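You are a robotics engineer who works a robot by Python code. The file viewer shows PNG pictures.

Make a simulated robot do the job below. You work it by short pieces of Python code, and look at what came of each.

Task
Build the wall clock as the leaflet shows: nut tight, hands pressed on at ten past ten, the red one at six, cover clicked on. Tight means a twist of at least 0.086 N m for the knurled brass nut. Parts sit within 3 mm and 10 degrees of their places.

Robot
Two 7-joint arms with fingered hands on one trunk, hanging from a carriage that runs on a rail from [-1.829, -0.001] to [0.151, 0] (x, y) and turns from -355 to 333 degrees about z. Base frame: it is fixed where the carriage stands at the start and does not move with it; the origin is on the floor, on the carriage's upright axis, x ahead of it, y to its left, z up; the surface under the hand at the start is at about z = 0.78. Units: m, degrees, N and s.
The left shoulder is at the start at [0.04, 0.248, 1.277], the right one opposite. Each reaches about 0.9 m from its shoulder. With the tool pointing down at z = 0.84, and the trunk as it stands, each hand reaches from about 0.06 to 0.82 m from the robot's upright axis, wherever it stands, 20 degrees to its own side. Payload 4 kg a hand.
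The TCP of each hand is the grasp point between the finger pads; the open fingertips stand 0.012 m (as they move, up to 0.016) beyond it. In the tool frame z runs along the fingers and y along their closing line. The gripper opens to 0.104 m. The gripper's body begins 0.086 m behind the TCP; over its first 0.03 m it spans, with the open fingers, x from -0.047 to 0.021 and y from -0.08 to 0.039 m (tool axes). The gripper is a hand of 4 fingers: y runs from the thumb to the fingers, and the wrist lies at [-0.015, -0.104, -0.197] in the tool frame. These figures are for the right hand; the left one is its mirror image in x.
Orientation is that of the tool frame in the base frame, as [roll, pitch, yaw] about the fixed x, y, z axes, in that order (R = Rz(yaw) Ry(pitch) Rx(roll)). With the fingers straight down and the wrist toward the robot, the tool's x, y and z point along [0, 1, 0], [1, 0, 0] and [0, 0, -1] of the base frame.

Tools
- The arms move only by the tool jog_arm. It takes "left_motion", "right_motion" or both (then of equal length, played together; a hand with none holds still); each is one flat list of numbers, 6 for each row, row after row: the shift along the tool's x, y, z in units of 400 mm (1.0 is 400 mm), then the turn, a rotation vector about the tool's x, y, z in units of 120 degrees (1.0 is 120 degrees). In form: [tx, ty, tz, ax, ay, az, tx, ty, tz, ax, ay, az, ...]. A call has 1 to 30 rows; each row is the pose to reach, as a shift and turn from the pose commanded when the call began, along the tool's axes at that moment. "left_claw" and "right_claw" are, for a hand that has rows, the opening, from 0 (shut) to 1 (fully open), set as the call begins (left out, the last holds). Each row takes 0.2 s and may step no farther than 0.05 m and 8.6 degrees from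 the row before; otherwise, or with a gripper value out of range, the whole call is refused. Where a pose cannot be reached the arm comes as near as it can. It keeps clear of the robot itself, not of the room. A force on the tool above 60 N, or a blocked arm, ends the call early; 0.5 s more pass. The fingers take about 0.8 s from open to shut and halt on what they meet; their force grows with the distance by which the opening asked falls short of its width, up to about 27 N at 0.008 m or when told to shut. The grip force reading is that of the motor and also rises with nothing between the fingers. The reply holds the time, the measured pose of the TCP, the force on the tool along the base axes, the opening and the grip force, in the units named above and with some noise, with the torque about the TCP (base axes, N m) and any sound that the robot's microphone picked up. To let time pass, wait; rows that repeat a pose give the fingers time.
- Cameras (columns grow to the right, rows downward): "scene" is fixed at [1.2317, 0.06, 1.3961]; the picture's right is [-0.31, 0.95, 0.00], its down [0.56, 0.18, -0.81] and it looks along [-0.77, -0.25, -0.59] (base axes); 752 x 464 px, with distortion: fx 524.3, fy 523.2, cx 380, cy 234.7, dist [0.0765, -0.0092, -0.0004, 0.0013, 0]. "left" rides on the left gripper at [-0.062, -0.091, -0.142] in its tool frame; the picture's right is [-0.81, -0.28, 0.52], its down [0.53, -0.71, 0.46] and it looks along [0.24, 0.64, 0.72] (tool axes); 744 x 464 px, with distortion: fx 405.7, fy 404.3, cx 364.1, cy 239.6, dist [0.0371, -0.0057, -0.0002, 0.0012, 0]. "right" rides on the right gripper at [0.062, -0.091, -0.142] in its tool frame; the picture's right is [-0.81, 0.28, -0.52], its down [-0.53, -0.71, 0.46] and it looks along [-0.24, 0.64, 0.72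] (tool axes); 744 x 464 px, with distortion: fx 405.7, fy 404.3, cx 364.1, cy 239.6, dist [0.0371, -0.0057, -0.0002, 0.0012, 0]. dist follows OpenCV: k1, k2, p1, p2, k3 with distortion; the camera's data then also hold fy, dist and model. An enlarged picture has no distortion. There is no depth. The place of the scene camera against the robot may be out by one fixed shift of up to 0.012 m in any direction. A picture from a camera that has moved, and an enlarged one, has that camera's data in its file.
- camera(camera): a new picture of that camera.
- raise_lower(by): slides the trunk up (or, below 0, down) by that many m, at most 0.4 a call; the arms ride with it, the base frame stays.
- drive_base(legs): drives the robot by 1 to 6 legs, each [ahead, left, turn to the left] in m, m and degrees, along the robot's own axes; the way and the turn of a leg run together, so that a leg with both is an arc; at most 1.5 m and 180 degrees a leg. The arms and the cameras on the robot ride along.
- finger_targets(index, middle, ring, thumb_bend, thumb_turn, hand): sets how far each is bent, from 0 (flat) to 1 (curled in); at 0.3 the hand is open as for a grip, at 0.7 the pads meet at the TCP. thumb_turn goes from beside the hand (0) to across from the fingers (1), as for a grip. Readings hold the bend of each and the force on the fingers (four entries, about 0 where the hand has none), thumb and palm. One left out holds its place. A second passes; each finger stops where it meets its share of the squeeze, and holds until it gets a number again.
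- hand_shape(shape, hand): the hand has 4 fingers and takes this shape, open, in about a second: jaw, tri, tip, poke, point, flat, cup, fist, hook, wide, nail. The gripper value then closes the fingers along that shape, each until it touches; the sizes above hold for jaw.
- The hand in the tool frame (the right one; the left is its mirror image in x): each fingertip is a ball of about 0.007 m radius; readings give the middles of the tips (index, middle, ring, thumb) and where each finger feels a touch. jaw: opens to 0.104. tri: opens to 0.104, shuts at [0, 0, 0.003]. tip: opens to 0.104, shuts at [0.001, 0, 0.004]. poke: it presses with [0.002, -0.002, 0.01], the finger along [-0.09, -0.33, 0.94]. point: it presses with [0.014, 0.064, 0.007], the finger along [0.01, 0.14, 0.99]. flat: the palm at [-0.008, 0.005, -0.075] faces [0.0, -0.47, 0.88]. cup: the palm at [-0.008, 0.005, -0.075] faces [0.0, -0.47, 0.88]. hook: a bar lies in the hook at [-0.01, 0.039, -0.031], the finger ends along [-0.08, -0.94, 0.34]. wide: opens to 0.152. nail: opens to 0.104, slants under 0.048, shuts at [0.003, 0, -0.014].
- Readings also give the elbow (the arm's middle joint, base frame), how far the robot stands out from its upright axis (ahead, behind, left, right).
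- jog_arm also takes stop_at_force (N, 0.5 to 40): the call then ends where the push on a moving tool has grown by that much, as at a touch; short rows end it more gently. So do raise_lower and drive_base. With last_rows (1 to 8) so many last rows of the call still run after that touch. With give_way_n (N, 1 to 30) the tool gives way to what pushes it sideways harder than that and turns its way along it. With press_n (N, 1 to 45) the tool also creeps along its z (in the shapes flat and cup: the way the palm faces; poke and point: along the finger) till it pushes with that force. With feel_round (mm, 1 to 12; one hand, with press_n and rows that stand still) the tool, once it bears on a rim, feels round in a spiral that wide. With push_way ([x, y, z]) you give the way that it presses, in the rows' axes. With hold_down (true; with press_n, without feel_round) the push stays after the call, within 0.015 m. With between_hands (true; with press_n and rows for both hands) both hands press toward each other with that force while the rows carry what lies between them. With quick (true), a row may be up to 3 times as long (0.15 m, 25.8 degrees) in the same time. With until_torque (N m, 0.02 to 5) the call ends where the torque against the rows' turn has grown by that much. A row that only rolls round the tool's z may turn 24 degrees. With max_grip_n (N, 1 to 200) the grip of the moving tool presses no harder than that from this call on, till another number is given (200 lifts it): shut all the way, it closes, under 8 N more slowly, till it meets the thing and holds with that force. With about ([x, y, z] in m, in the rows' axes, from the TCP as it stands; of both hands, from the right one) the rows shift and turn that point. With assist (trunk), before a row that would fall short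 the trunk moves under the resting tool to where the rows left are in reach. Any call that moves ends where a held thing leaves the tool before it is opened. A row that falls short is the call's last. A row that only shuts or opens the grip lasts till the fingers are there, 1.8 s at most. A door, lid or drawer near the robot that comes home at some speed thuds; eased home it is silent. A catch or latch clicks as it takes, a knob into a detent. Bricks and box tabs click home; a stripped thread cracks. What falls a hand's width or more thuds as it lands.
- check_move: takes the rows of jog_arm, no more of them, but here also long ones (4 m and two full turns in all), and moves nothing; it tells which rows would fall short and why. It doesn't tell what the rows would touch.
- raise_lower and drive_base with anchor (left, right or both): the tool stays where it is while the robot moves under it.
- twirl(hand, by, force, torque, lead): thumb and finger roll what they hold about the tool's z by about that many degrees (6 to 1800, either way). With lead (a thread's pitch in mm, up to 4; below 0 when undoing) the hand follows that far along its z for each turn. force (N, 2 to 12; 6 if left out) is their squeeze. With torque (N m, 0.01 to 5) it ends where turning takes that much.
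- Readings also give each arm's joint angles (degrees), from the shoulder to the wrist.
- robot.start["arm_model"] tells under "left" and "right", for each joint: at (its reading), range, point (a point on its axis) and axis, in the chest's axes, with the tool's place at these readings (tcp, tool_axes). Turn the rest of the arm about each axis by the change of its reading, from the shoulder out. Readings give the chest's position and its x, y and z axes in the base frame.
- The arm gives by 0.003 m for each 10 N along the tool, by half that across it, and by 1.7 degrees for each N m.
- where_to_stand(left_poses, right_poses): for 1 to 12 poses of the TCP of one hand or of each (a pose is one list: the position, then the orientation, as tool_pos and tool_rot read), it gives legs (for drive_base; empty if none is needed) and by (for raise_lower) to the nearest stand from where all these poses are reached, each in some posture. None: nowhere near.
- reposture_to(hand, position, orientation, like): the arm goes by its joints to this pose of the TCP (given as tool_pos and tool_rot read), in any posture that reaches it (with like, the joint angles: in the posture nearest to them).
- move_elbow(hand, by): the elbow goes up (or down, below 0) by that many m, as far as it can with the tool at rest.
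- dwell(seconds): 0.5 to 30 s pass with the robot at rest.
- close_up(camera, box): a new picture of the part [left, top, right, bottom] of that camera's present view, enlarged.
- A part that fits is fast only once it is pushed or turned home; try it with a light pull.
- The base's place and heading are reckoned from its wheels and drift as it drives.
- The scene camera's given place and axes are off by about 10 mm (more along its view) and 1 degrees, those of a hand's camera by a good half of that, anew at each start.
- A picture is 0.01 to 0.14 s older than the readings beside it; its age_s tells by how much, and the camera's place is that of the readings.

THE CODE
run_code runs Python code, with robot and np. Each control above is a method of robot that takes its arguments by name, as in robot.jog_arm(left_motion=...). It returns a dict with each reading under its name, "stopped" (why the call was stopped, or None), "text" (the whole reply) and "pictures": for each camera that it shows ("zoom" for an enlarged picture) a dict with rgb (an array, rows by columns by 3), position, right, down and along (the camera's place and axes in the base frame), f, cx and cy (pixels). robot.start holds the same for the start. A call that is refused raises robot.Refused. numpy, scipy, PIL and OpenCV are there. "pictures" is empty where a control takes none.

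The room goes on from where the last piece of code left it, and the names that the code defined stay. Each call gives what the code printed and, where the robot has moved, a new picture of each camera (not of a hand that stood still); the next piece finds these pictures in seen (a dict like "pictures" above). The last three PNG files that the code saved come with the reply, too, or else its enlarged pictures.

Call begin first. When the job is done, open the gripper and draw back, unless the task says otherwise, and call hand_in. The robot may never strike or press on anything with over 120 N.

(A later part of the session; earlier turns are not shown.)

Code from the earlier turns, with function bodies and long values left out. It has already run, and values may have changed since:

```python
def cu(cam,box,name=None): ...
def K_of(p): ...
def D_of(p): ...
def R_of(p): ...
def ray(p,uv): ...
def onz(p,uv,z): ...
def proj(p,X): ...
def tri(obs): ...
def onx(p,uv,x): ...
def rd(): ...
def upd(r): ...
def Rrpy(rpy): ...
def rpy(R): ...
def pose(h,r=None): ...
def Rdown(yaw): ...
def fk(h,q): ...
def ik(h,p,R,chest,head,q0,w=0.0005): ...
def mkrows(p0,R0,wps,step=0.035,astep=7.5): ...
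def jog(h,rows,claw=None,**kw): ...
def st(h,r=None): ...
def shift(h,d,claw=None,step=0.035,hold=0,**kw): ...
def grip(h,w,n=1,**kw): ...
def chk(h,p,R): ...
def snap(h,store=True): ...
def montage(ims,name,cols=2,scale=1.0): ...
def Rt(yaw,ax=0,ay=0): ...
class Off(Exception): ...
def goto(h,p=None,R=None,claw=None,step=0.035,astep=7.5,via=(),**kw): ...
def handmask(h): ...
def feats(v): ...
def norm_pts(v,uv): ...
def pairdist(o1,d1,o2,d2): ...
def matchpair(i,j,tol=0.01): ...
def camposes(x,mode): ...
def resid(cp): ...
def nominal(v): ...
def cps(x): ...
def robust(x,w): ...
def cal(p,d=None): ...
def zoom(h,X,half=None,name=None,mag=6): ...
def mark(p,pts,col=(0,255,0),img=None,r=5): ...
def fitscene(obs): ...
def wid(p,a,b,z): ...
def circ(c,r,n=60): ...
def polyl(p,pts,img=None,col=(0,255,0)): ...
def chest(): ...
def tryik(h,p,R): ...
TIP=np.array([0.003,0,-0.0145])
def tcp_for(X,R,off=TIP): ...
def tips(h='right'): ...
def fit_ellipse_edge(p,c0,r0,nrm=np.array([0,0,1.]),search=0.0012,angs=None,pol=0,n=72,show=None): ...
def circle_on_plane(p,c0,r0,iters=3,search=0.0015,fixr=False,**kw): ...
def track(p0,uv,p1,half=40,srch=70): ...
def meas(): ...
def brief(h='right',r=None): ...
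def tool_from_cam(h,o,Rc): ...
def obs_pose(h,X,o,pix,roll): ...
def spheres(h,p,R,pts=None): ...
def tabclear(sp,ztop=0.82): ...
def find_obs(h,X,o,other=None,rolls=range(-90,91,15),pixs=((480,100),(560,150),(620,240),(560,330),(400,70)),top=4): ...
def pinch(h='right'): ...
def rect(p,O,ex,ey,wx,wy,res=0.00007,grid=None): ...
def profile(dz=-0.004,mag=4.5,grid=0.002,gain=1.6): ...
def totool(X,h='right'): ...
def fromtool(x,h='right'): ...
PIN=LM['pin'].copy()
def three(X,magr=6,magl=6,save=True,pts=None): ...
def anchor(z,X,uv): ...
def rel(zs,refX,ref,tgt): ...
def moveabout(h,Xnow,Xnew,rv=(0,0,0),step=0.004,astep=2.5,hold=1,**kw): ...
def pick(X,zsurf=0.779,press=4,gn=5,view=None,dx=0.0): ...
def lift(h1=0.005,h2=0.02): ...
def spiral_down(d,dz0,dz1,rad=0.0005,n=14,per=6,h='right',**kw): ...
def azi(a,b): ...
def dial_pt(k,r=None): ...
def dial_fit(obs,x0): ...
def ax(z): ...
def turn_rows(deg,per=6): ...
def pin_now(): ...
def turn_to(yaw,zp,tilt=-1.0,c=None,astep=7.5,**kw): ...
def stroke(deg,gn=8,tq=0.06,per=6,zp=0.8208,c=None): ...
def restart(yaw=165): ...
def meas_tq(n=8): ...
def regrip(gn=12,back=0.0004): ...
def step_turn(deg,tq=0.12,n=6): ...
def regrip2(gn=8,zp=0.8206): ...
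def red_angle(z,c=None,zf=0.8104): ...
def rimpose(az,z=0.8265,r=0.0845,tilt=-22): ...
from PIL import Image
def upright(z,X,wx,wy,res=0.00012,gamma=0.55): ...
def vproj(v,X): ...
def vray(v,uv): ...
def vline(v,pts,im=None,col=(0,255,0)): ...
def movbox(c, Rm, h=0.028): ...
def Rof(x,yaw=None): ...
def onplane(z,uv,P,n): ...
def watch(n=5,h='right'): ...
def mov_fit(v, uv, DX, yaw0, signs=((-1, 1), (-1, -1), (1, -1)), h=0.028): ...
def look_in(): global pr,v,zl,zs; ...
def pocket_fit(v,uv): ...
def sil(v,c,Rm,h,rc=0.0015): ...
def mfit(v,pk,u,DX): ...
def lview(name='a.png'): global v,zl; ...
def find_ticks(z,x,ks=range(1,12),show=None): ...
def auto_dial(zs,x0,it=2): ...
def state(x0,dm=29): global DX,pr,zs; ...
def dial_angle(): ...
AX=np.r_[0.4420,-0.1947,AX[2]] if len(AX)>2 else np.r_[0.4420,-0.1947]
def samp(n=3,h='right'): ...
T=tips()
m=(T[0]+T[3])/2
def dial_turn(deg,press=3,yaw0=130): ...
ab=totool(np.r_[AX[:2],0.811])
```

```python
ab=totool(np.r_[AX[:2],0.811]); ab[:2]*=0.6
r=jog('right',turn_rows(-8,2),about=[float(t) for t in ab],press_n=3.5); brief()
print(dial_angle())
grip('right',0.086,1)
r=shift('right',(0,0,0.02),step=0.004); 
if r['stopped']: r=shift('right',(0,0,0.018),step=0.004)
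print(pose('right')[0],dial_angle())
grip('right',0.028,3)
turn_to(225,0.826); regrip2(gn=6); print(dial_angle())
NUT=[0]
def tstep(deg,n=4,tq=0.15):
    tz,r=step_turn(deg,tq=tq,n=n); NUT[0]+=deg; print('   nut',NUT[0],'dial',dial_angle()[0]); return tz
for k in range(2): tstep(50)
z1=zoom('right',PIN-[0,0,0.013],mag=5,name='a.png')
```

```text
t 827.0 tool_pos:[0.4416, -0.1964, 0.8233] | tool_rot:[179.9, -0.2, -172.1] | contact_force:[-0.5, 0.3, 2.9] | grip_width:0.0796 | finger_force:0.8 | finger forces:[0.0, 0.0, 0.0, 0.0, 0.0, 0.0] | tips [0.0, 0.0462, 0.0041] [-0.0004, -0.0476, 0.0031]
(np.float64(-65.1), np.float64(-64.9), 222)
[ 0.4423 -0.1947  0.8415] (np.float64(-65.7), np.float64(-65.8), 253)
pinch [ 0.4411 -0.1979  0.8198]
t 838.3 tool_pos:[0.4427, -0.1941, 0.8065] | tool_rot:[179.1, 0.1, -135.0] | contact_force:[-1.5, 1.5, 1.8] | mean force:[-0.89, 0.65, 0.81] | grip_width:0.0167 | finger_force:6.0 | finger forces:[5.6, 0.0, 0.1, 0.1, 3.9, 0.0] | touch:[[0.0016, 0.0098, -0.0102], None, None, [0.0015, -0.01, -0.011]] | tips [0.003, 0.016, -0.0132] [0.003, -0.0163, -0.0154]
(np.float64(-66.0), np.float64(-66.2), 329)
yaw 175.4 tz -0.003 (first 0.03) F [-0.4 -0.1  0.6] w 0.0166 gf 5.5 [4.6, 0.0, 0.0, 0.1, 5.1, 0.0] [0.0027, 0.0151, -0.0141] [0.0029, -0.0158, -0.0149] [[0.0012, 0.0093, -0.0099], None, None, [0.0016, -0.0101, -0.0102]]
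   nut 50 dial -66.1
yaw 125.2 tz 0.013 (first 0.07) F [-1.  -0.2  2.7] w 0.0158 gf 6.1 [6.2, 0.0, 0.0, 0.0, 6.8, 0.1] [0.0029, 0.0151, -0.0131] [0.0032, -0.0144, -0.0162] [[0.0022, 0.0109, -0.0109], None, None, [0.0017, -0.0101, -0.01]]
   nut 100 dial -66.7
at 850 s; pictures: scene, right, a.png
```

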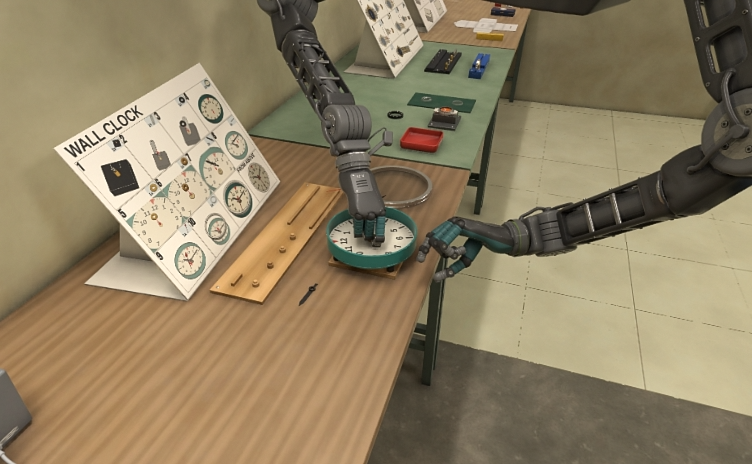

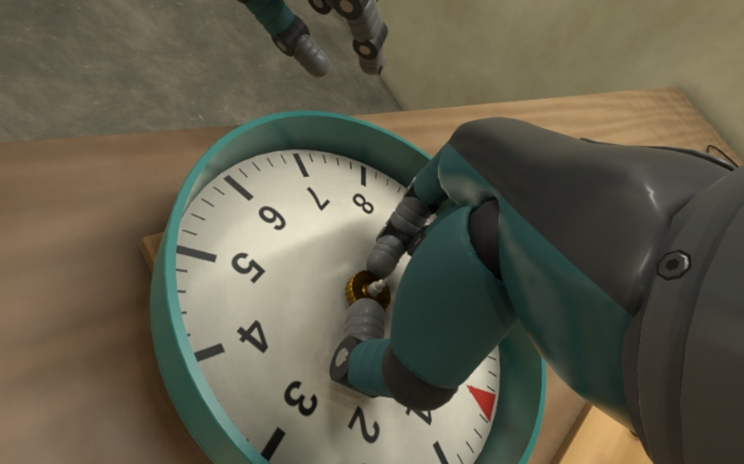

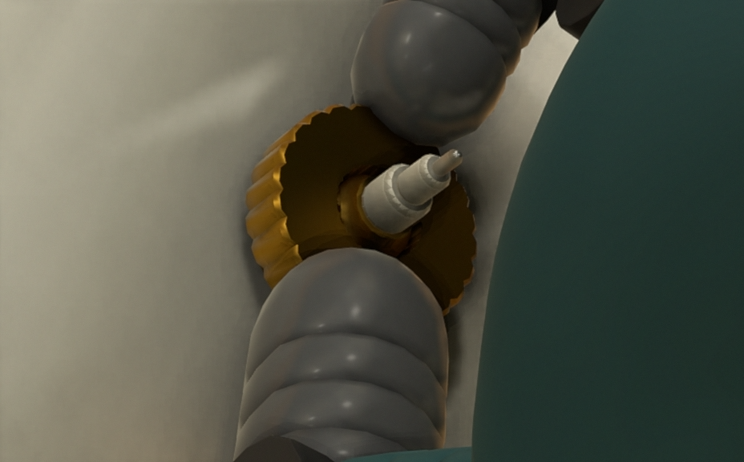

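```python
restart(225); regrip2(gn=8); print(dial_angle())
for k in range(4): tstep(25,n=5)
z1=zoom('right',PIN-[0,0,0.013],mag=5,name='a.png')
```

```text
pinch [ 0.4435 -0.1949  0.8213]
t 858.8 tool_pos:[0.4439, -0.192, 0.8062] | tool_rot:[179.1, -0.3, -135.3] | contact_force:[-1.2, 2.9, 2.9] | mean force:[-0.48, 1.04, 0.95] | grip_width:0.0148 | finger_force:8.3 | finger forces:[8.8, 0.0, 0.0, 0.0, 6.2, 0.0] | touch:[[0.0021, 0.0098, -0.0102], None, None, [0.0026, -0.0095, -0.0097]] | tips [0.0033, 0.0147, -0.0134] [0.0033, -0.0167, -0.0158]
(np.float64(-66.0), np.float64(-66.3), 338)
yaw -159.9 tz -0.008 (first 0.04) F [0.  0.3 1.5] w 0.0145 gf 8.2 [9.3, 0.0, 0.0, 0.1, 8.8, 0.1] [0.0037, 0.0155, -0.0122] [0.0033, -0.0167, -0.0158] [[0.0039, 0.0095, -0.0088], None, None, [0.0034, -0.0096, -0.0099]]
   nut 125 dial -67.2
yaw 174.6 tz 0.011 (first 0.02) F [-0.6  0.8  2.8] w 0.0146 gf 7.8 [7.9, 0.0, 0.0, 0.0, 8.0, 0.1] [0.0041, 0.0139, -0.0127] [0.0033, -0.0167, -0.0158] [[0.0023, 0.0087, -0.0088], None, None, [0.0036, -0.0106, -0.0099]]
   nut 150 dial -69.7
yaw 150.0 tz 0.032 (first 0.00) F [-1.1  1.5  3.5] w 0.0141 gf 7.9 [7.4, 0.1, 0.0, 0.1, 7.7, 0.0] [0.0041, 0.0139, -0.0127] [0.0034, -0.0164, -0.0146] [[0.0043, 0.0092, -0.0093], None, None, [0.0037, -0.0113, -0.0103]]
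   nut 175 dial -72.8
yaw 125.1 tz 0.033 (first 0.03) F [-1.   0.3  3.3] w 0.0149 gf 7.9 [8.7, 0.0, 0.0, 0.0, 10.0, 0.0] [0.0026, 0.0139, -0.0142] [0.0032, -0.0161, -0.0143] [[0.0022, 0.0092, -0.0089], None, None, [0.0028, -0.0111, -0.0098]]
   nut 200 dial -76.4
at 877 s; pictures: scene, a.png
```

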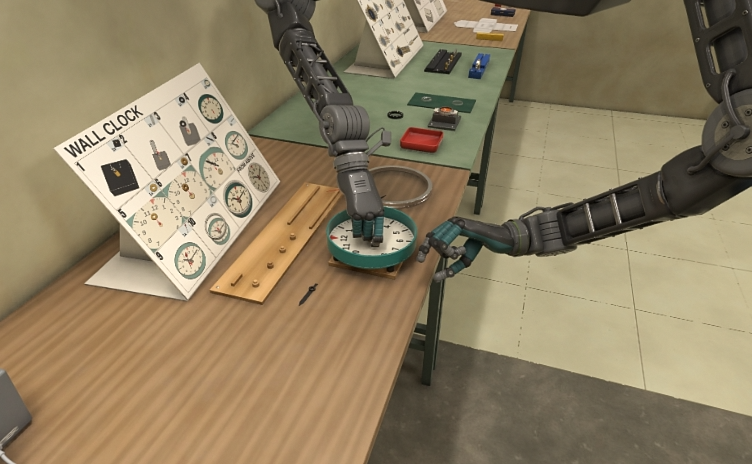

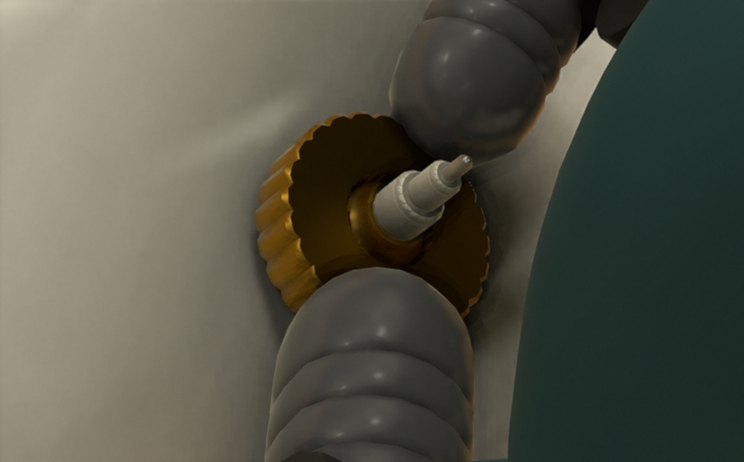

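```python
restart(225); regrip2(gn=10); print(dial_angle())
for k in range(3):
    tz=tstep(25,n=8,tq=0.2)
    if tz>0.1: break
z1=zoom('right',PIN-[0,0,0.013],mag=5,name='a.png')
```

```text
pinch [ 0.442  -0.1951  0.8204]
t 886.0 tool_pos:[0.4455, -0.1938, 0.8076] | tool_rot:[179.4, -0.3, -135.3] | contact_force:[0.0, 1.8, 3.0] | mean force:[-0.43, 0.74, 1.29] | grip_width:0.0152 | finger_force:9.9 | finger forces:[9.6, 0.1, 0.0, 0.1, 9.0, 0.0] | touch:[[0.0048, 0.0096, -0.0096], None, None, [0.0037, -0.0098, -0.0108]] | tips [0.0029, 0.0152, -0.0132] [0.0031, -0.0161, -0.0161]
(np.float64(-76.3), np.float64(-76.2), 290)
yaw -160.5 tz 0.028 (first 0.04) F [-1.3  0.8  5.1] w 0.0151 gf 9.5 [10.5, 0.1, 0.0, 0.0, 10.1, 0.1] [0.0029, 0.0152, -0.0132] [0.0015, -0.0162, -0.0159] [[0.0051, 0.0089, -0.0087], None, None, [0.0045, -0.0098, -0.0112]]
   nut 225 dial -81.1
yaw 174.7 tz 0.045 (first 0.09) F [ 1.6 -0.2  2.5] w 0.0151 gf 9.9 [9.1, 0.1, 0.0, 0.1, 10.2, 0.0] [0.0029, 0.0152, -0.0132] [0.003, -0.0159, -0.015] [[0.0046, 0.01, -0.0088], None, None, [0.0039, -0.0101, -0.0096]]
   nut 250 dial -87.8
yaw 149.8 tz 0.042 (first 0.09) F [1.4 0.7 2.6] w 0.0147 gf 10.0 [9.3, 0.1, 0.0, 0.0, 9.1, 0.2] [0.0036, 0.0143, -0.0127] [0.003, -0.0159, -0.015] [[0.0036, 0.0105, -0.009], None, None, [0.0041, -0.0102, -0.0097]]
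   nut 275 dial -93.8
at 905 s; pictures: scene, right, a.png
```

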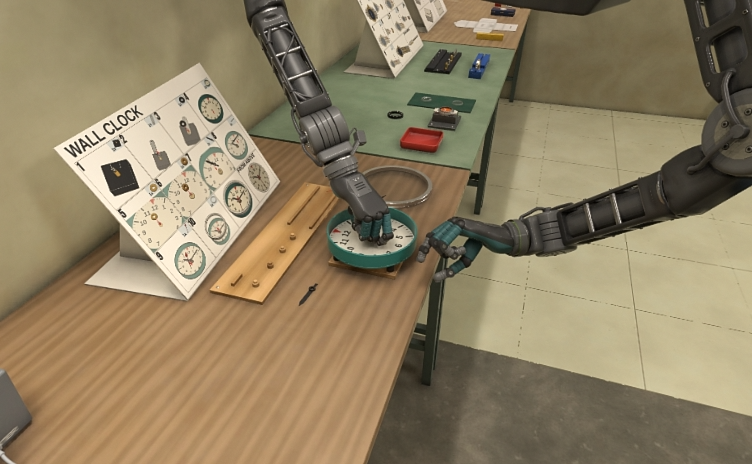

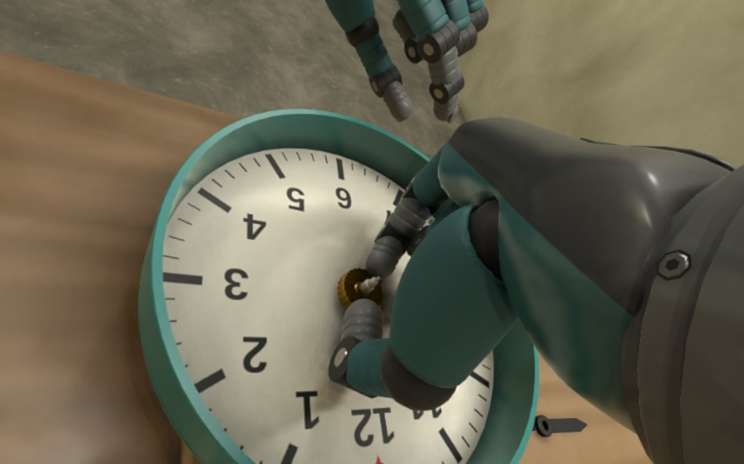

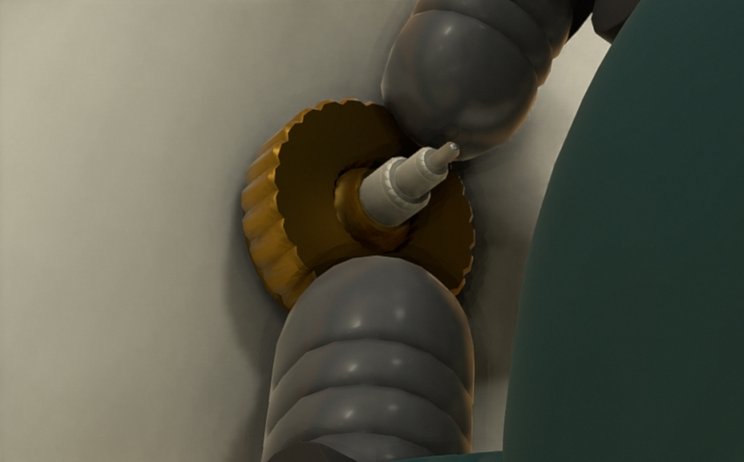

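```python
def tstep2(deg,tq=0.2,n=6,per=3):
    ab=totool(np.r_[AX[:2],0.816]); ab[:2]=(ab[:2]+np.array([0.003,-0.001]))/2
    r=jog('right',turn_rows(deg,per),about=[float(v) for v in ab],until_torque=tq)
    T=[r['right_ft_torque'][2]]
    for i in range(n):
        q=upd(robot.dwell(seconds=0.5)); T.append(q['right_ft_torque'][2])
    NUT[0]+=deg
    print('nut',NUT[0],'yaw',q['right_tool_rot'][2],'T',T,'mean %.3f'%np.mean(T[1:]),'F',q['right_mean force'],'w',q['right_grip_width'],q['right_finger forces'],'dial',dial_angle()[0])
    for l in r['text'].split('\n'):
        if 'sound' in l or 'heard' in l: print(l)
    return np.mean(T[1:]),r
def nutview():
    return zoom('right',fromtool(TIP+[0,0,0.005]),mag=6)['rgb']
ims=[nutview()]
for k in range(3):
    tz,r=tstep2(15,tq=0.1); ims.append(nutview())
    if r['stopped']: break
montage(ims,'a.png')
```

```text
nut 290 yaw 135.0 T [0.07, 0.06, 0.06, 0.06, 0.05, 0.05, 0.04] mean 0.053 F [-0.21, -1.99, 5.47] w 0.0146 [9.4, 0.0, 0.1, 0.0, 12.4, 0.0] dial -99.3
nut 305 yaw 119.8 T [0.08, 0.07, 0.07, 0.14, 0.11, 0.09, 0.06] mean 0.090 F [-0.27, -3.2, 5.17] w 0.0147 [9.5, 0.1, 0.0, 0.0, 13.2, 0.0] dial -103.3
nut 320 yaw 104.8 T [0.1, 0.11, 0.08, 0.07, 0.08, 0.08, 0.07] mean 0.082 F [-0.86, -4.42, 4.62] w 0.0142 [7.4, 0.1, 0.0, 0.0, 11.3, 0.1] dial -108.3
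at 919 s; pictures: scene, right, a.png
```

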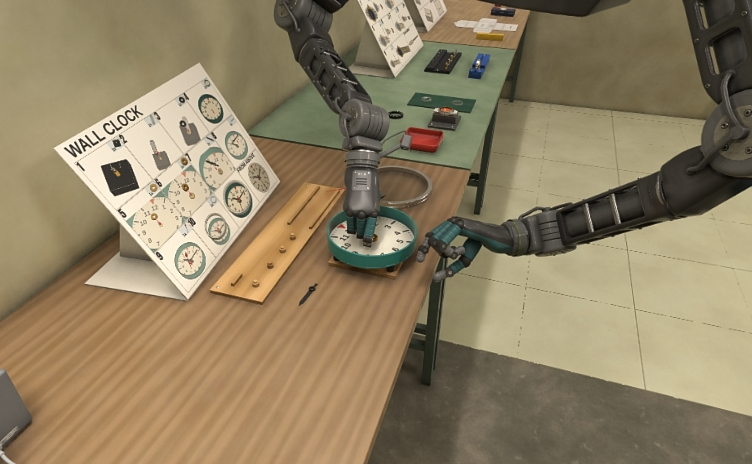

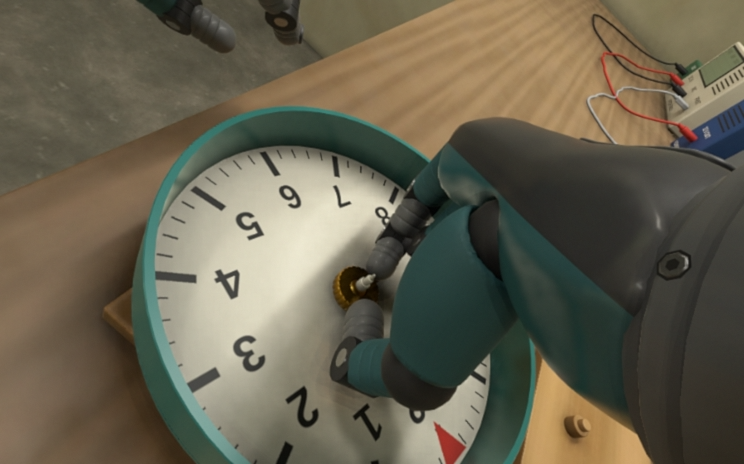

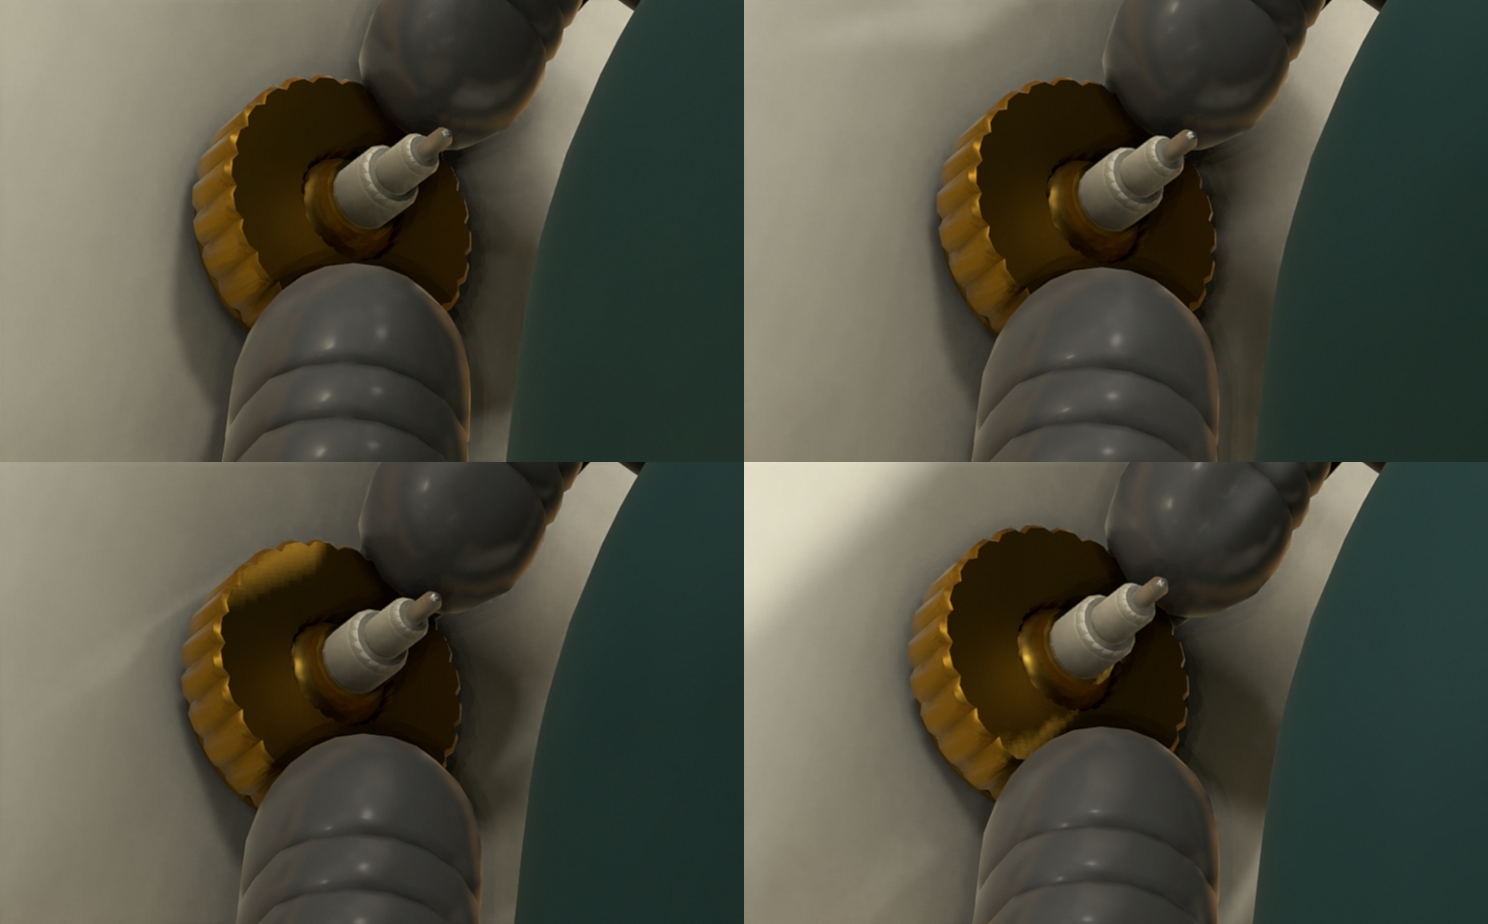

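```python
LOG=[]
def tstep3(deg,tq=0.25,n=6,per=3,fz=2.5):
    p,R=pose('right'); q=rd(); F=np.array(q.get('right_mean force',q['right_contact_force']),float)
    ab=np.array([0.0035,-0.0006,-0.009])
    d=np.r_[F[:2]*0.00022,(F[2]-fz)*0.00015]; d=np.clip(d,-0.001,0.001)
    rows=turn_rows(deg,per); m=len(rows)
    for i,rw in enumerate(rows): rw[:3]=R.T@d/0.4*min(1,(i+1)/2)
    r=jog('right',rows,about=[float(v) for v in ab],until_torque=tq)
    def tz(q):
        Ff=np.array(q.get('right_mean force',q['right_contact_force'])); p,R=pose('right',q)
        return q['right_ft_torque'][2]-np.cross(R@ab,Ff)[2]
    T=[tz(r)]; Fs=[]
    for i in range(n):
        q=upd(robot.dwell(seconds=0.5)); T.append(tz(q)); Fs.append(q['right_mean force'])
    NUT[0]+=deg; da=dial_angle()[0]
    LOG.append((NUT[0],np.mean(T[:3]),np.mean(T[1:]),da))
    print('nut',NUT[0],'yaw',q['right_tool_rot'][2],'T',np.round(T,2),'early %.3f mean %.3f'%LOG[-1][1:3],'F',np.round(np.mean(Fs,0),1),'w',q['right_grip_width'],q['right_finger forces'][0],q['right_finger forces'][4],'dial',da)
    for l in r['text'].split('\n'):
        if 'sound' in l or 'heard' in l: print(l)
    return np.mean(T[1:]),r
restart(225); regrip2(gn=12); print(dial_angle())
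ims=[nutview()]
for k in range(3):
    tz,r=tstep3(15); ims.append(nutview())
    if r['stopped'] or tz>0.125: break
montage(ims,'a.png')
```

```text
pinch [ 0.4433 -0.1939  0.8199]
t 929.4 tool_pos:[0.4436, -0.1903, 0.8077] | tool_rot:[178.6, 0.3, -135.1] | contact_force:[-1.4, 1.8, 2.7] | mean force:[-0.38, 0.79, 0.78] | grip_width:0.0146 | finger_force:12.1 | finger forces:[9.4, 0.1, 0.0, 0.0, 7.9, 0.1] | touch:[[0.0039, 0.0103, -0.0088], None, None, [0.0048, -0.011, -0.0098]] | tips [0.0032, 0.0139, -0.0133] [0.002, -0.016, -0.0154]
(np.float64(-108.2), np.float64(-107.8), 313)
nut 335 yaw -150.1 T [0.11 0.07 0.08 0.06 0.07 0.1  0.06] early 0.088 mean 0.075 F [0.4 0.9 2.8] w 0.0146 11.6 11.8 dial -112.5
nut 350 yaw -165.0 T [0.07 0.14 0.08 0.1  0.08 0.1  0.14] early 0.095 mean 0.103 F [2.3 0.2 2.7] w 0.0141 10.5 12.0 dial -119.2
nut 365 yaw 179.9 T [0.09 0.05 0.08 0.06 0.09 0.07 0.03] early 0.070 mean 0.060 F [ 4.  -0.1  2.2] w 0.0134 9.6 11.5 dial -121.1
at 943 s; pictures: scene, right, a.png
```

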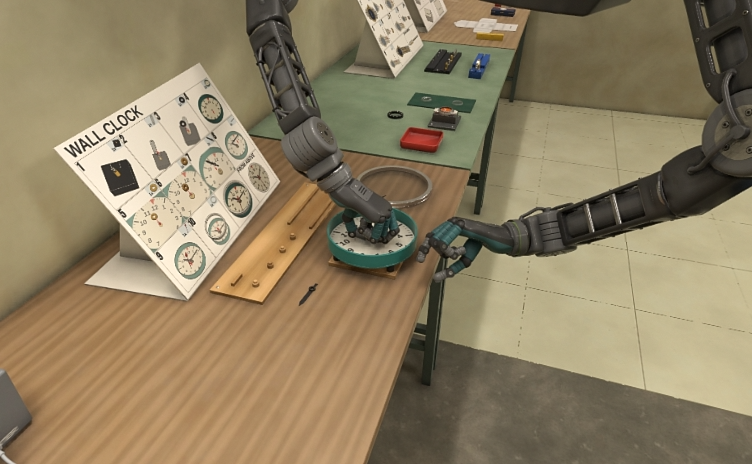

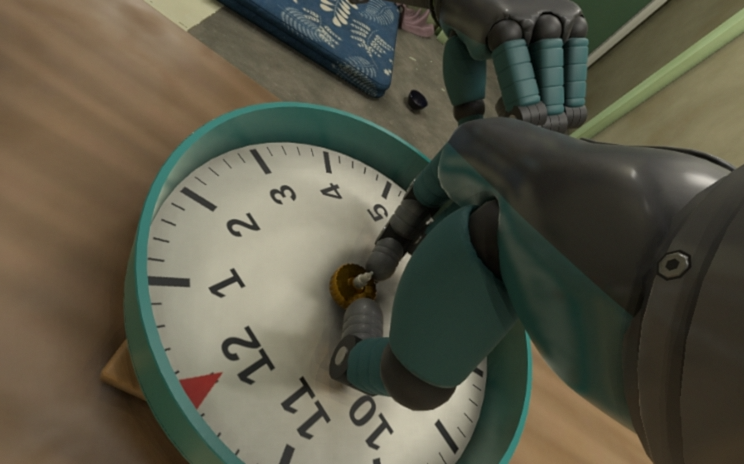

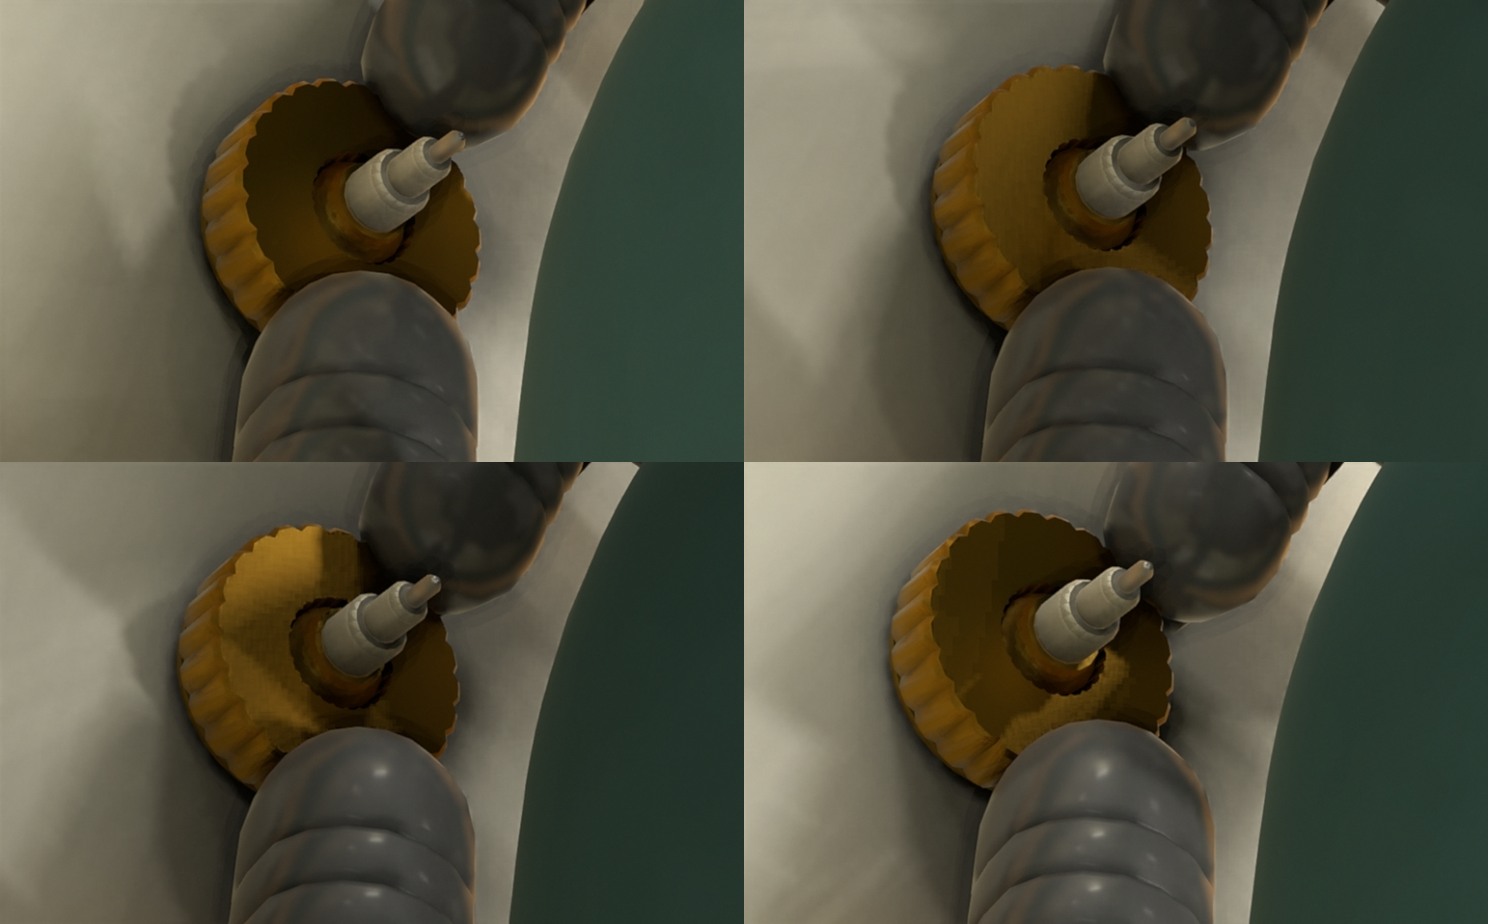

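```python
def nut_in_tool(show=None):
    """centre of the nut's top face in the tool frame, from its knurled outline; pin top assumed on axis"""
    z=zoom('right',fromtool(TIP+[0,0,0.003]),mag=6)
    if show: Image.fromarray(mark(z,[fromtool(TIP+[0,0,-0.0086]),fromtool(TIP+[0,0,0.0046])])).save(show)
    return z
restart(200)
for k in range(3):
    d=np.r_[AX[:2],0.8200]-pinch()
    if k and np.linalg.norm(d)<0.0008: break
    shift('right',d,step=0.002,hold=1)
print(pinch()); z=nut_in_tool('a.png'); print(dial_angle())
```

```text
[ 0.4422 -0.1923  0.8189]
(np.float64(-120.9), np.float64(-121.1), 296)
at 949 s; pictures: scene, right, a.png
```

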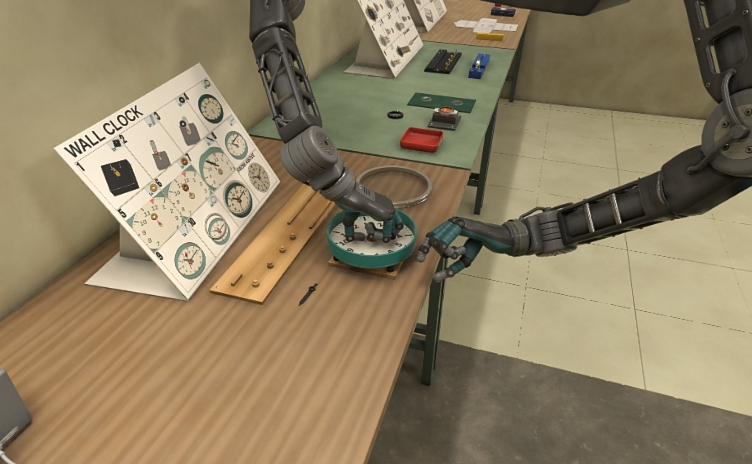

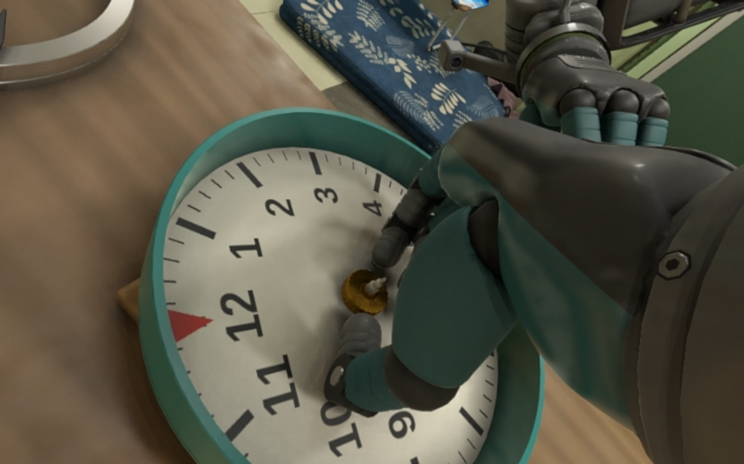

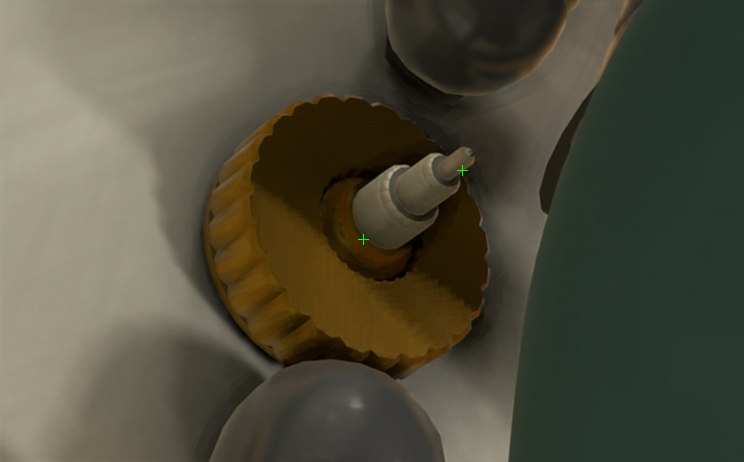

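```python
r=grip('right',0,5,max_grip_n=20); brief(); samp(1)
ims=[nutview()]
for k in range(3):
    tz,r=tstep3(10,per=2,fz=4); ims.append(nutview())
    if r['stopped'] or tz>0.125: break
montage(ims,'a.png')
```

```text
t 951.8 tool_pos:[0.445, -0.1926, 0.8076] | tool_rot:[179.1, 0.1, -160.1] | contact_force:[-0.3, -0.4, 5.4] | mean force:[0.45, 0.47, 2.34] | grip_width:0.0114 | finger_force:18.1 | finger forces:[20.0, 0.1, 0.1, 0.0, 17.3, 0.0] | touch:[[0.0038, 0.0085, -0.0099], None, None, [0.0039, -0.0105, -0.0087]] | tips [0.0025, 0.0117, -0.0134] [0.003, -0.0155, -0.0152]
   952.3 [1.05, 0.02, 5.43] [-0.01, -0.03, 0.04] [20.0, 0.0, 0.0, 0.0, 17.1, 0.0] [[0.0033, 0.0086, -0.0105], None, None, [0.0043, -0.0113, -0.0071]] [0.445, -0.1926, 0.8076]
nut 375 yaw -169.8 T [0.11 0.11 0.06 0.07 0.06 0.04 0.07] early 0.094 mean 0.070 F [-1.  -0.   5.1] w 0.0127 20.2 6.2 dial -124.8
nut 385 yaw -179.9 T [0.11 0.12 0.02 0.02 0.01 0.04 0.01] early 0.082 mean 0.036 F [-2.  -0.8  5.9] w 0.0126 14.8 7.3 dial -127.0
nut 395 yaw 170.4 T [0.09 0.12 0.09 0.12 0.1  0.1  0.09] early 0.104 mean 0.106 F [-2.5 -1.7  6.4] w 0.0116 16.4 12.5 dial -131.4
at 966 s; pictures: scene, right, a.png
```

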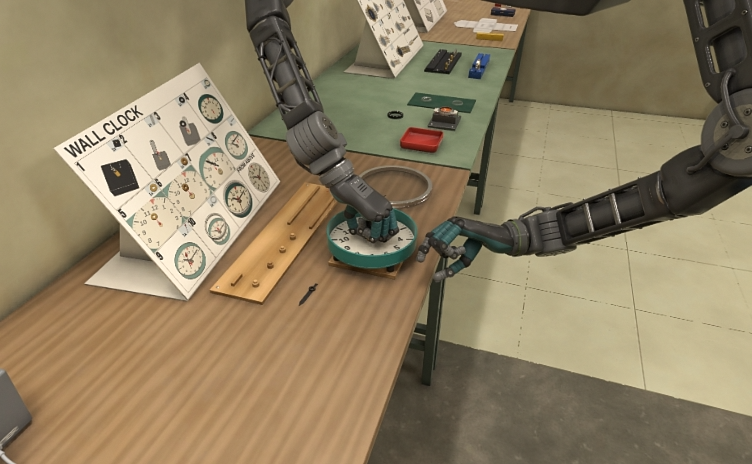

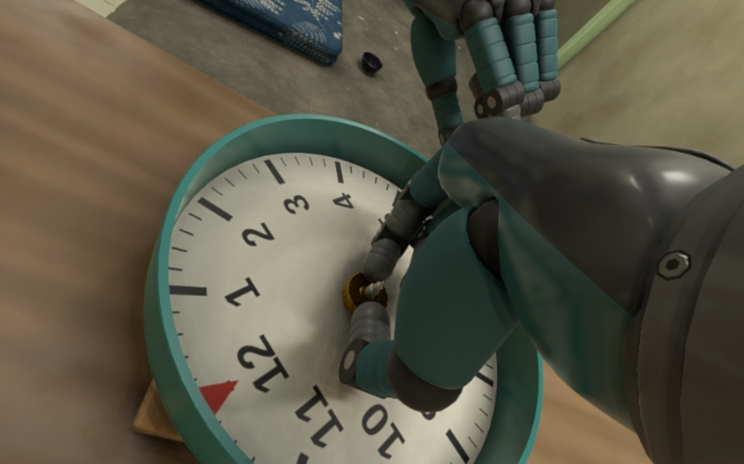

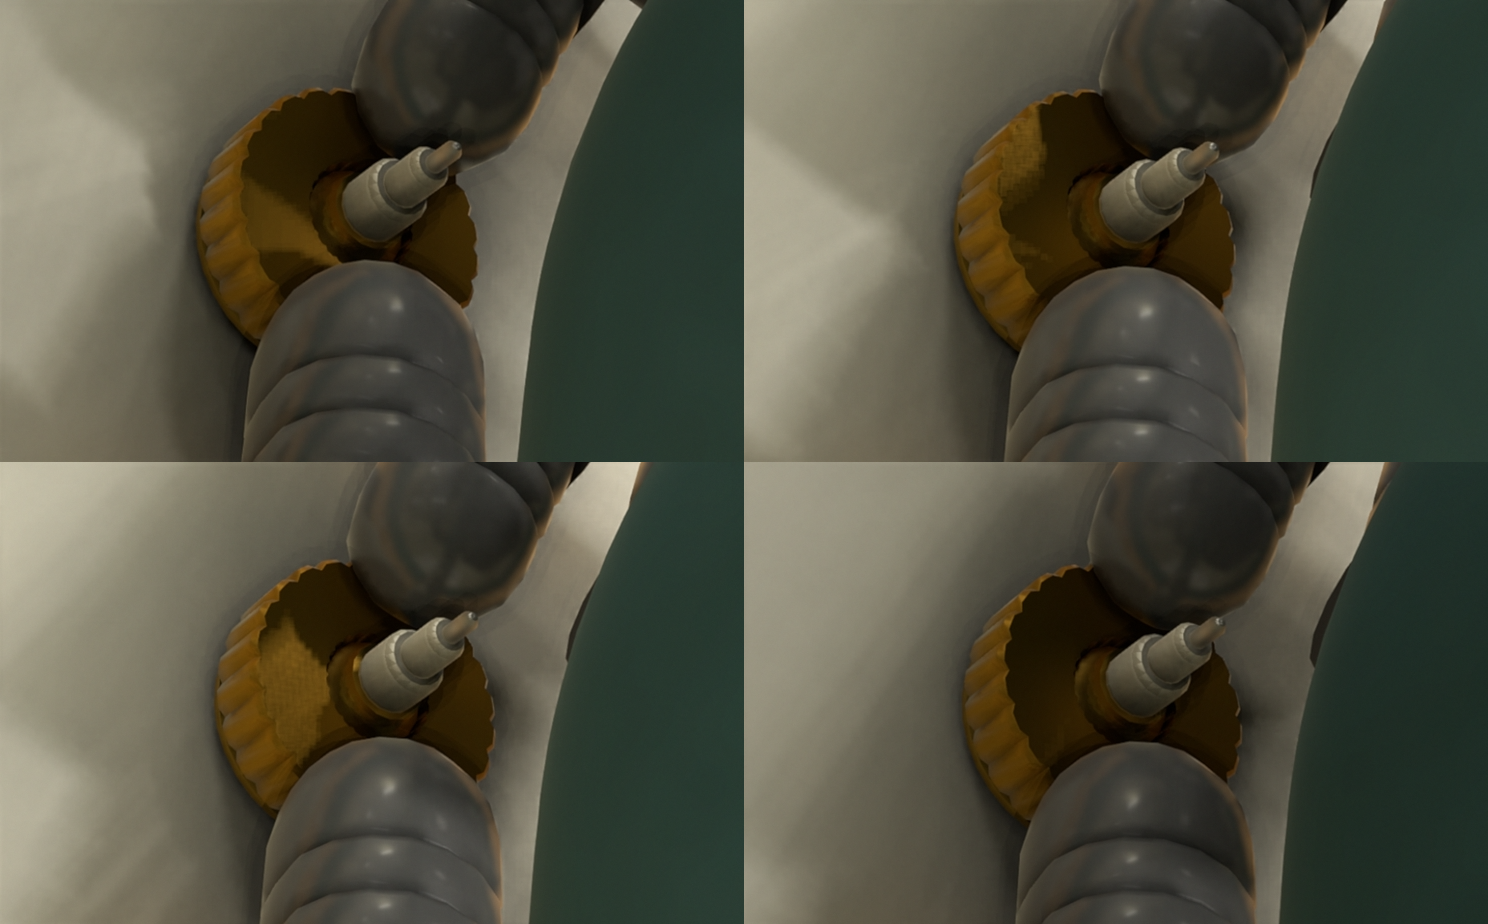

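```python
restart(200)
for k in range(3):
    d=np.r_[AX[:2],0.8203]-pinch()
    if k and np.linalg.norm(d)<0.0008: break
    shift('right',d,step=0.002,hold=1)
print(pinch(),dial_angle())
r=grip('right',0,5,max_grip_n=14); brief(); samp(1)
ims=[nutview()]
for k in range(3):
    tz,r=tstep3(10,tq=0.13,per=2,fz=3,n=5); ims.append(nutview())
    if r['stopped'] or tz>0.135: break
montage(ims,'a.png')
```

```text
[ 0.4419 -0.1944  0.8202] (np.float64(-131.1), np.float64(-131.5), 332)
t 972.6 tool_pos:[0.4438, -0.1931, 0.8074] | tool_rot:[178.9, 0.2, -160.2] | contact_force:[-0.7, 1.5, 5.2] | mean force:[-0.34, 0.58, 1.77] | grip_width:0.0106 | finger_force:4.7 | finger forces:[14.5, 0.0, 0.0, 0.0, 22.3, 0.0] | touch:[[0.002, 0.0097, -0.0098], None, None, [0.0028, -0.0105, -0.0098]] | tips [0.0043, 0.0111, -0.0142] [0.0021, -0.0138, -0.0154]
   973.2 [-0.65, 1.22, 5.04] [-0.01, 0.0, 0.01] [13.0, 0.0, 0.0, 0.0, 21.3, 0.0] [[0.0033, 0.0093, -0.0101], None, None, [0.0028, -0.0108, -0.011]] [0.444, -0.193, 0.8075]
nut 405 yaw -170.2 T [0.12 0.09 0.14 0.13 0.14 0.1 ] early 0.118 mean 0.121 F [-0.9 -0.1  5. ] w 0.0108 16.6 22.7 dial -135.8
nut 415 yaw 179.9 T [0.2  0.14 0.11 0.14 0.16 0.07] early 0.148 mean 0.125 F [-0.8  1.3  2.7] w 0.0106 18.5 20.0 dial -141.0
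nut 425 yaw 170.0 T [0.16 0.11 0.13 0.12 0.08 0.07] early 0.134 mean 0.103 F [-0.2  0.2  3.3] w 0.0106 19.1 17.8 dial -145.7
at 985 s; pictures: scene, a.png
```

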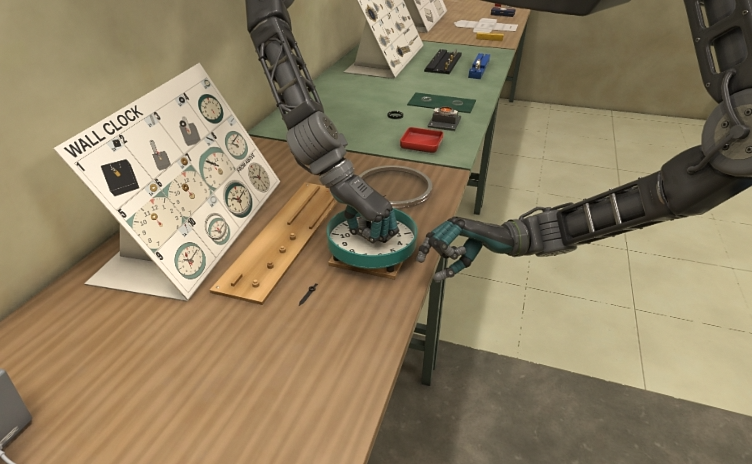

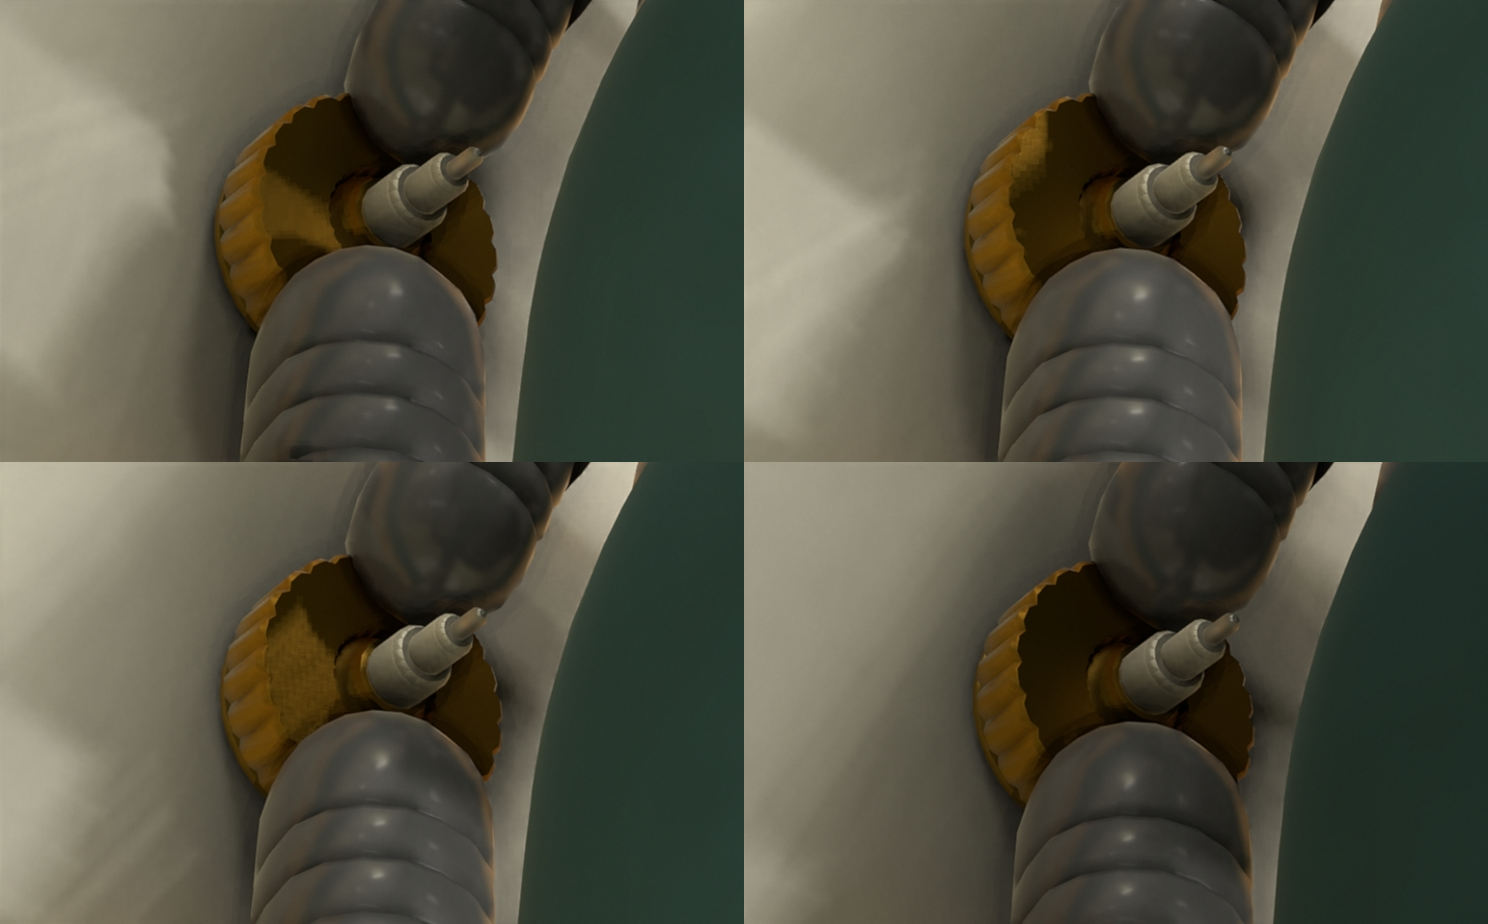

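```python
grip('right',0.028,3)
shift('right',(0,0,0.028),step=0.01)
goto('right',np.r_[AX[:2],0.836],Rt(120,0,0),claw=0.08/0.104,step=0.02,max_grip_n=5); brief()
for k in range(2):
    T=tips(); m=(T[0]+T[3])/2
    shift('right',np.r_[AX[:2]-m[:2],0.8215-m[2]],step=0.003,hold=1)
print(dial_angle()); zn0=zoom('right',PIN-[0,0,0.013],mag=6); zs0=zoom('scene',PIN-[0,0,0.013],mag=6)
r=jog('right',[np.zeros(6)]*8,press_n=4); brief(); samp(3)
montage([zn0['rgb'],zs0['rgb']],'a.png')
```

```text
t 989.5 tool_pos:[0.4416, -0.1955, 0.8346] | tool_rot:[179.9, 0.3, 119.6] | contact_force:[1.0, 1.2, -0.2] | grip_width:0.0797 | finger_force:0.2 | finger forces:[0.1, 0.0, 0.1, 0.0, 0.0, 0.0] | tips [0.0006, 0.0466, 0.0034] [-0.0005, -0.0482, 0.0028]
(np.float64(-145.9), np.float64(-145.7), 498)
t 992.9 tool_pos:[0.4428, -0.1944, 0.8235] | tool_rot:[179.9, 0.2, 119.9] | contact_force:[-0.8, -0.3, 3.5] | mean force:[-0.13, -0.03, 3.71] | grip_width:0.0797 | finger_force:0.1 | finger forces:[0.3, 0.0, 0.0, 0.0, 0.2, 0.1] | touch:[[0.0029, 0.0522, 0.0107], None, None, None] | tips [0.0006, 0.0466, 0.0034] [-0.0005, -0.0482, 0.0028]
   993.6 [-0.39, -0.35, 3.97] [0.04, 0.0, -0.01] [0.0, 0.1, 0.1, 0.1, 0.1, 0.0] None [0.4428, -0.1945, 0.8235]
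   994.2 [-0.18, -0.22, 3.52] [0.05, 0.02, 0.02] [0.5, 0.0, 0.1, 0.1, 0.3, 0.0] [[0.0028, 0.0519, 0.0111], None, None, None] [0.4428, -0.1945, 0.8235]
   994.9 [-0.48, 0.04, 3.61] [0.0, -0.02, -0.01] [0.4, 0.0, 0.0, 0.1, 0.3, 0.0] [[0.0021, 0.0519, 0.0119], None, None, None] [0.4428, -0.1945, 0.8235]
at 995 s; pictures: scene, right, a.png
```

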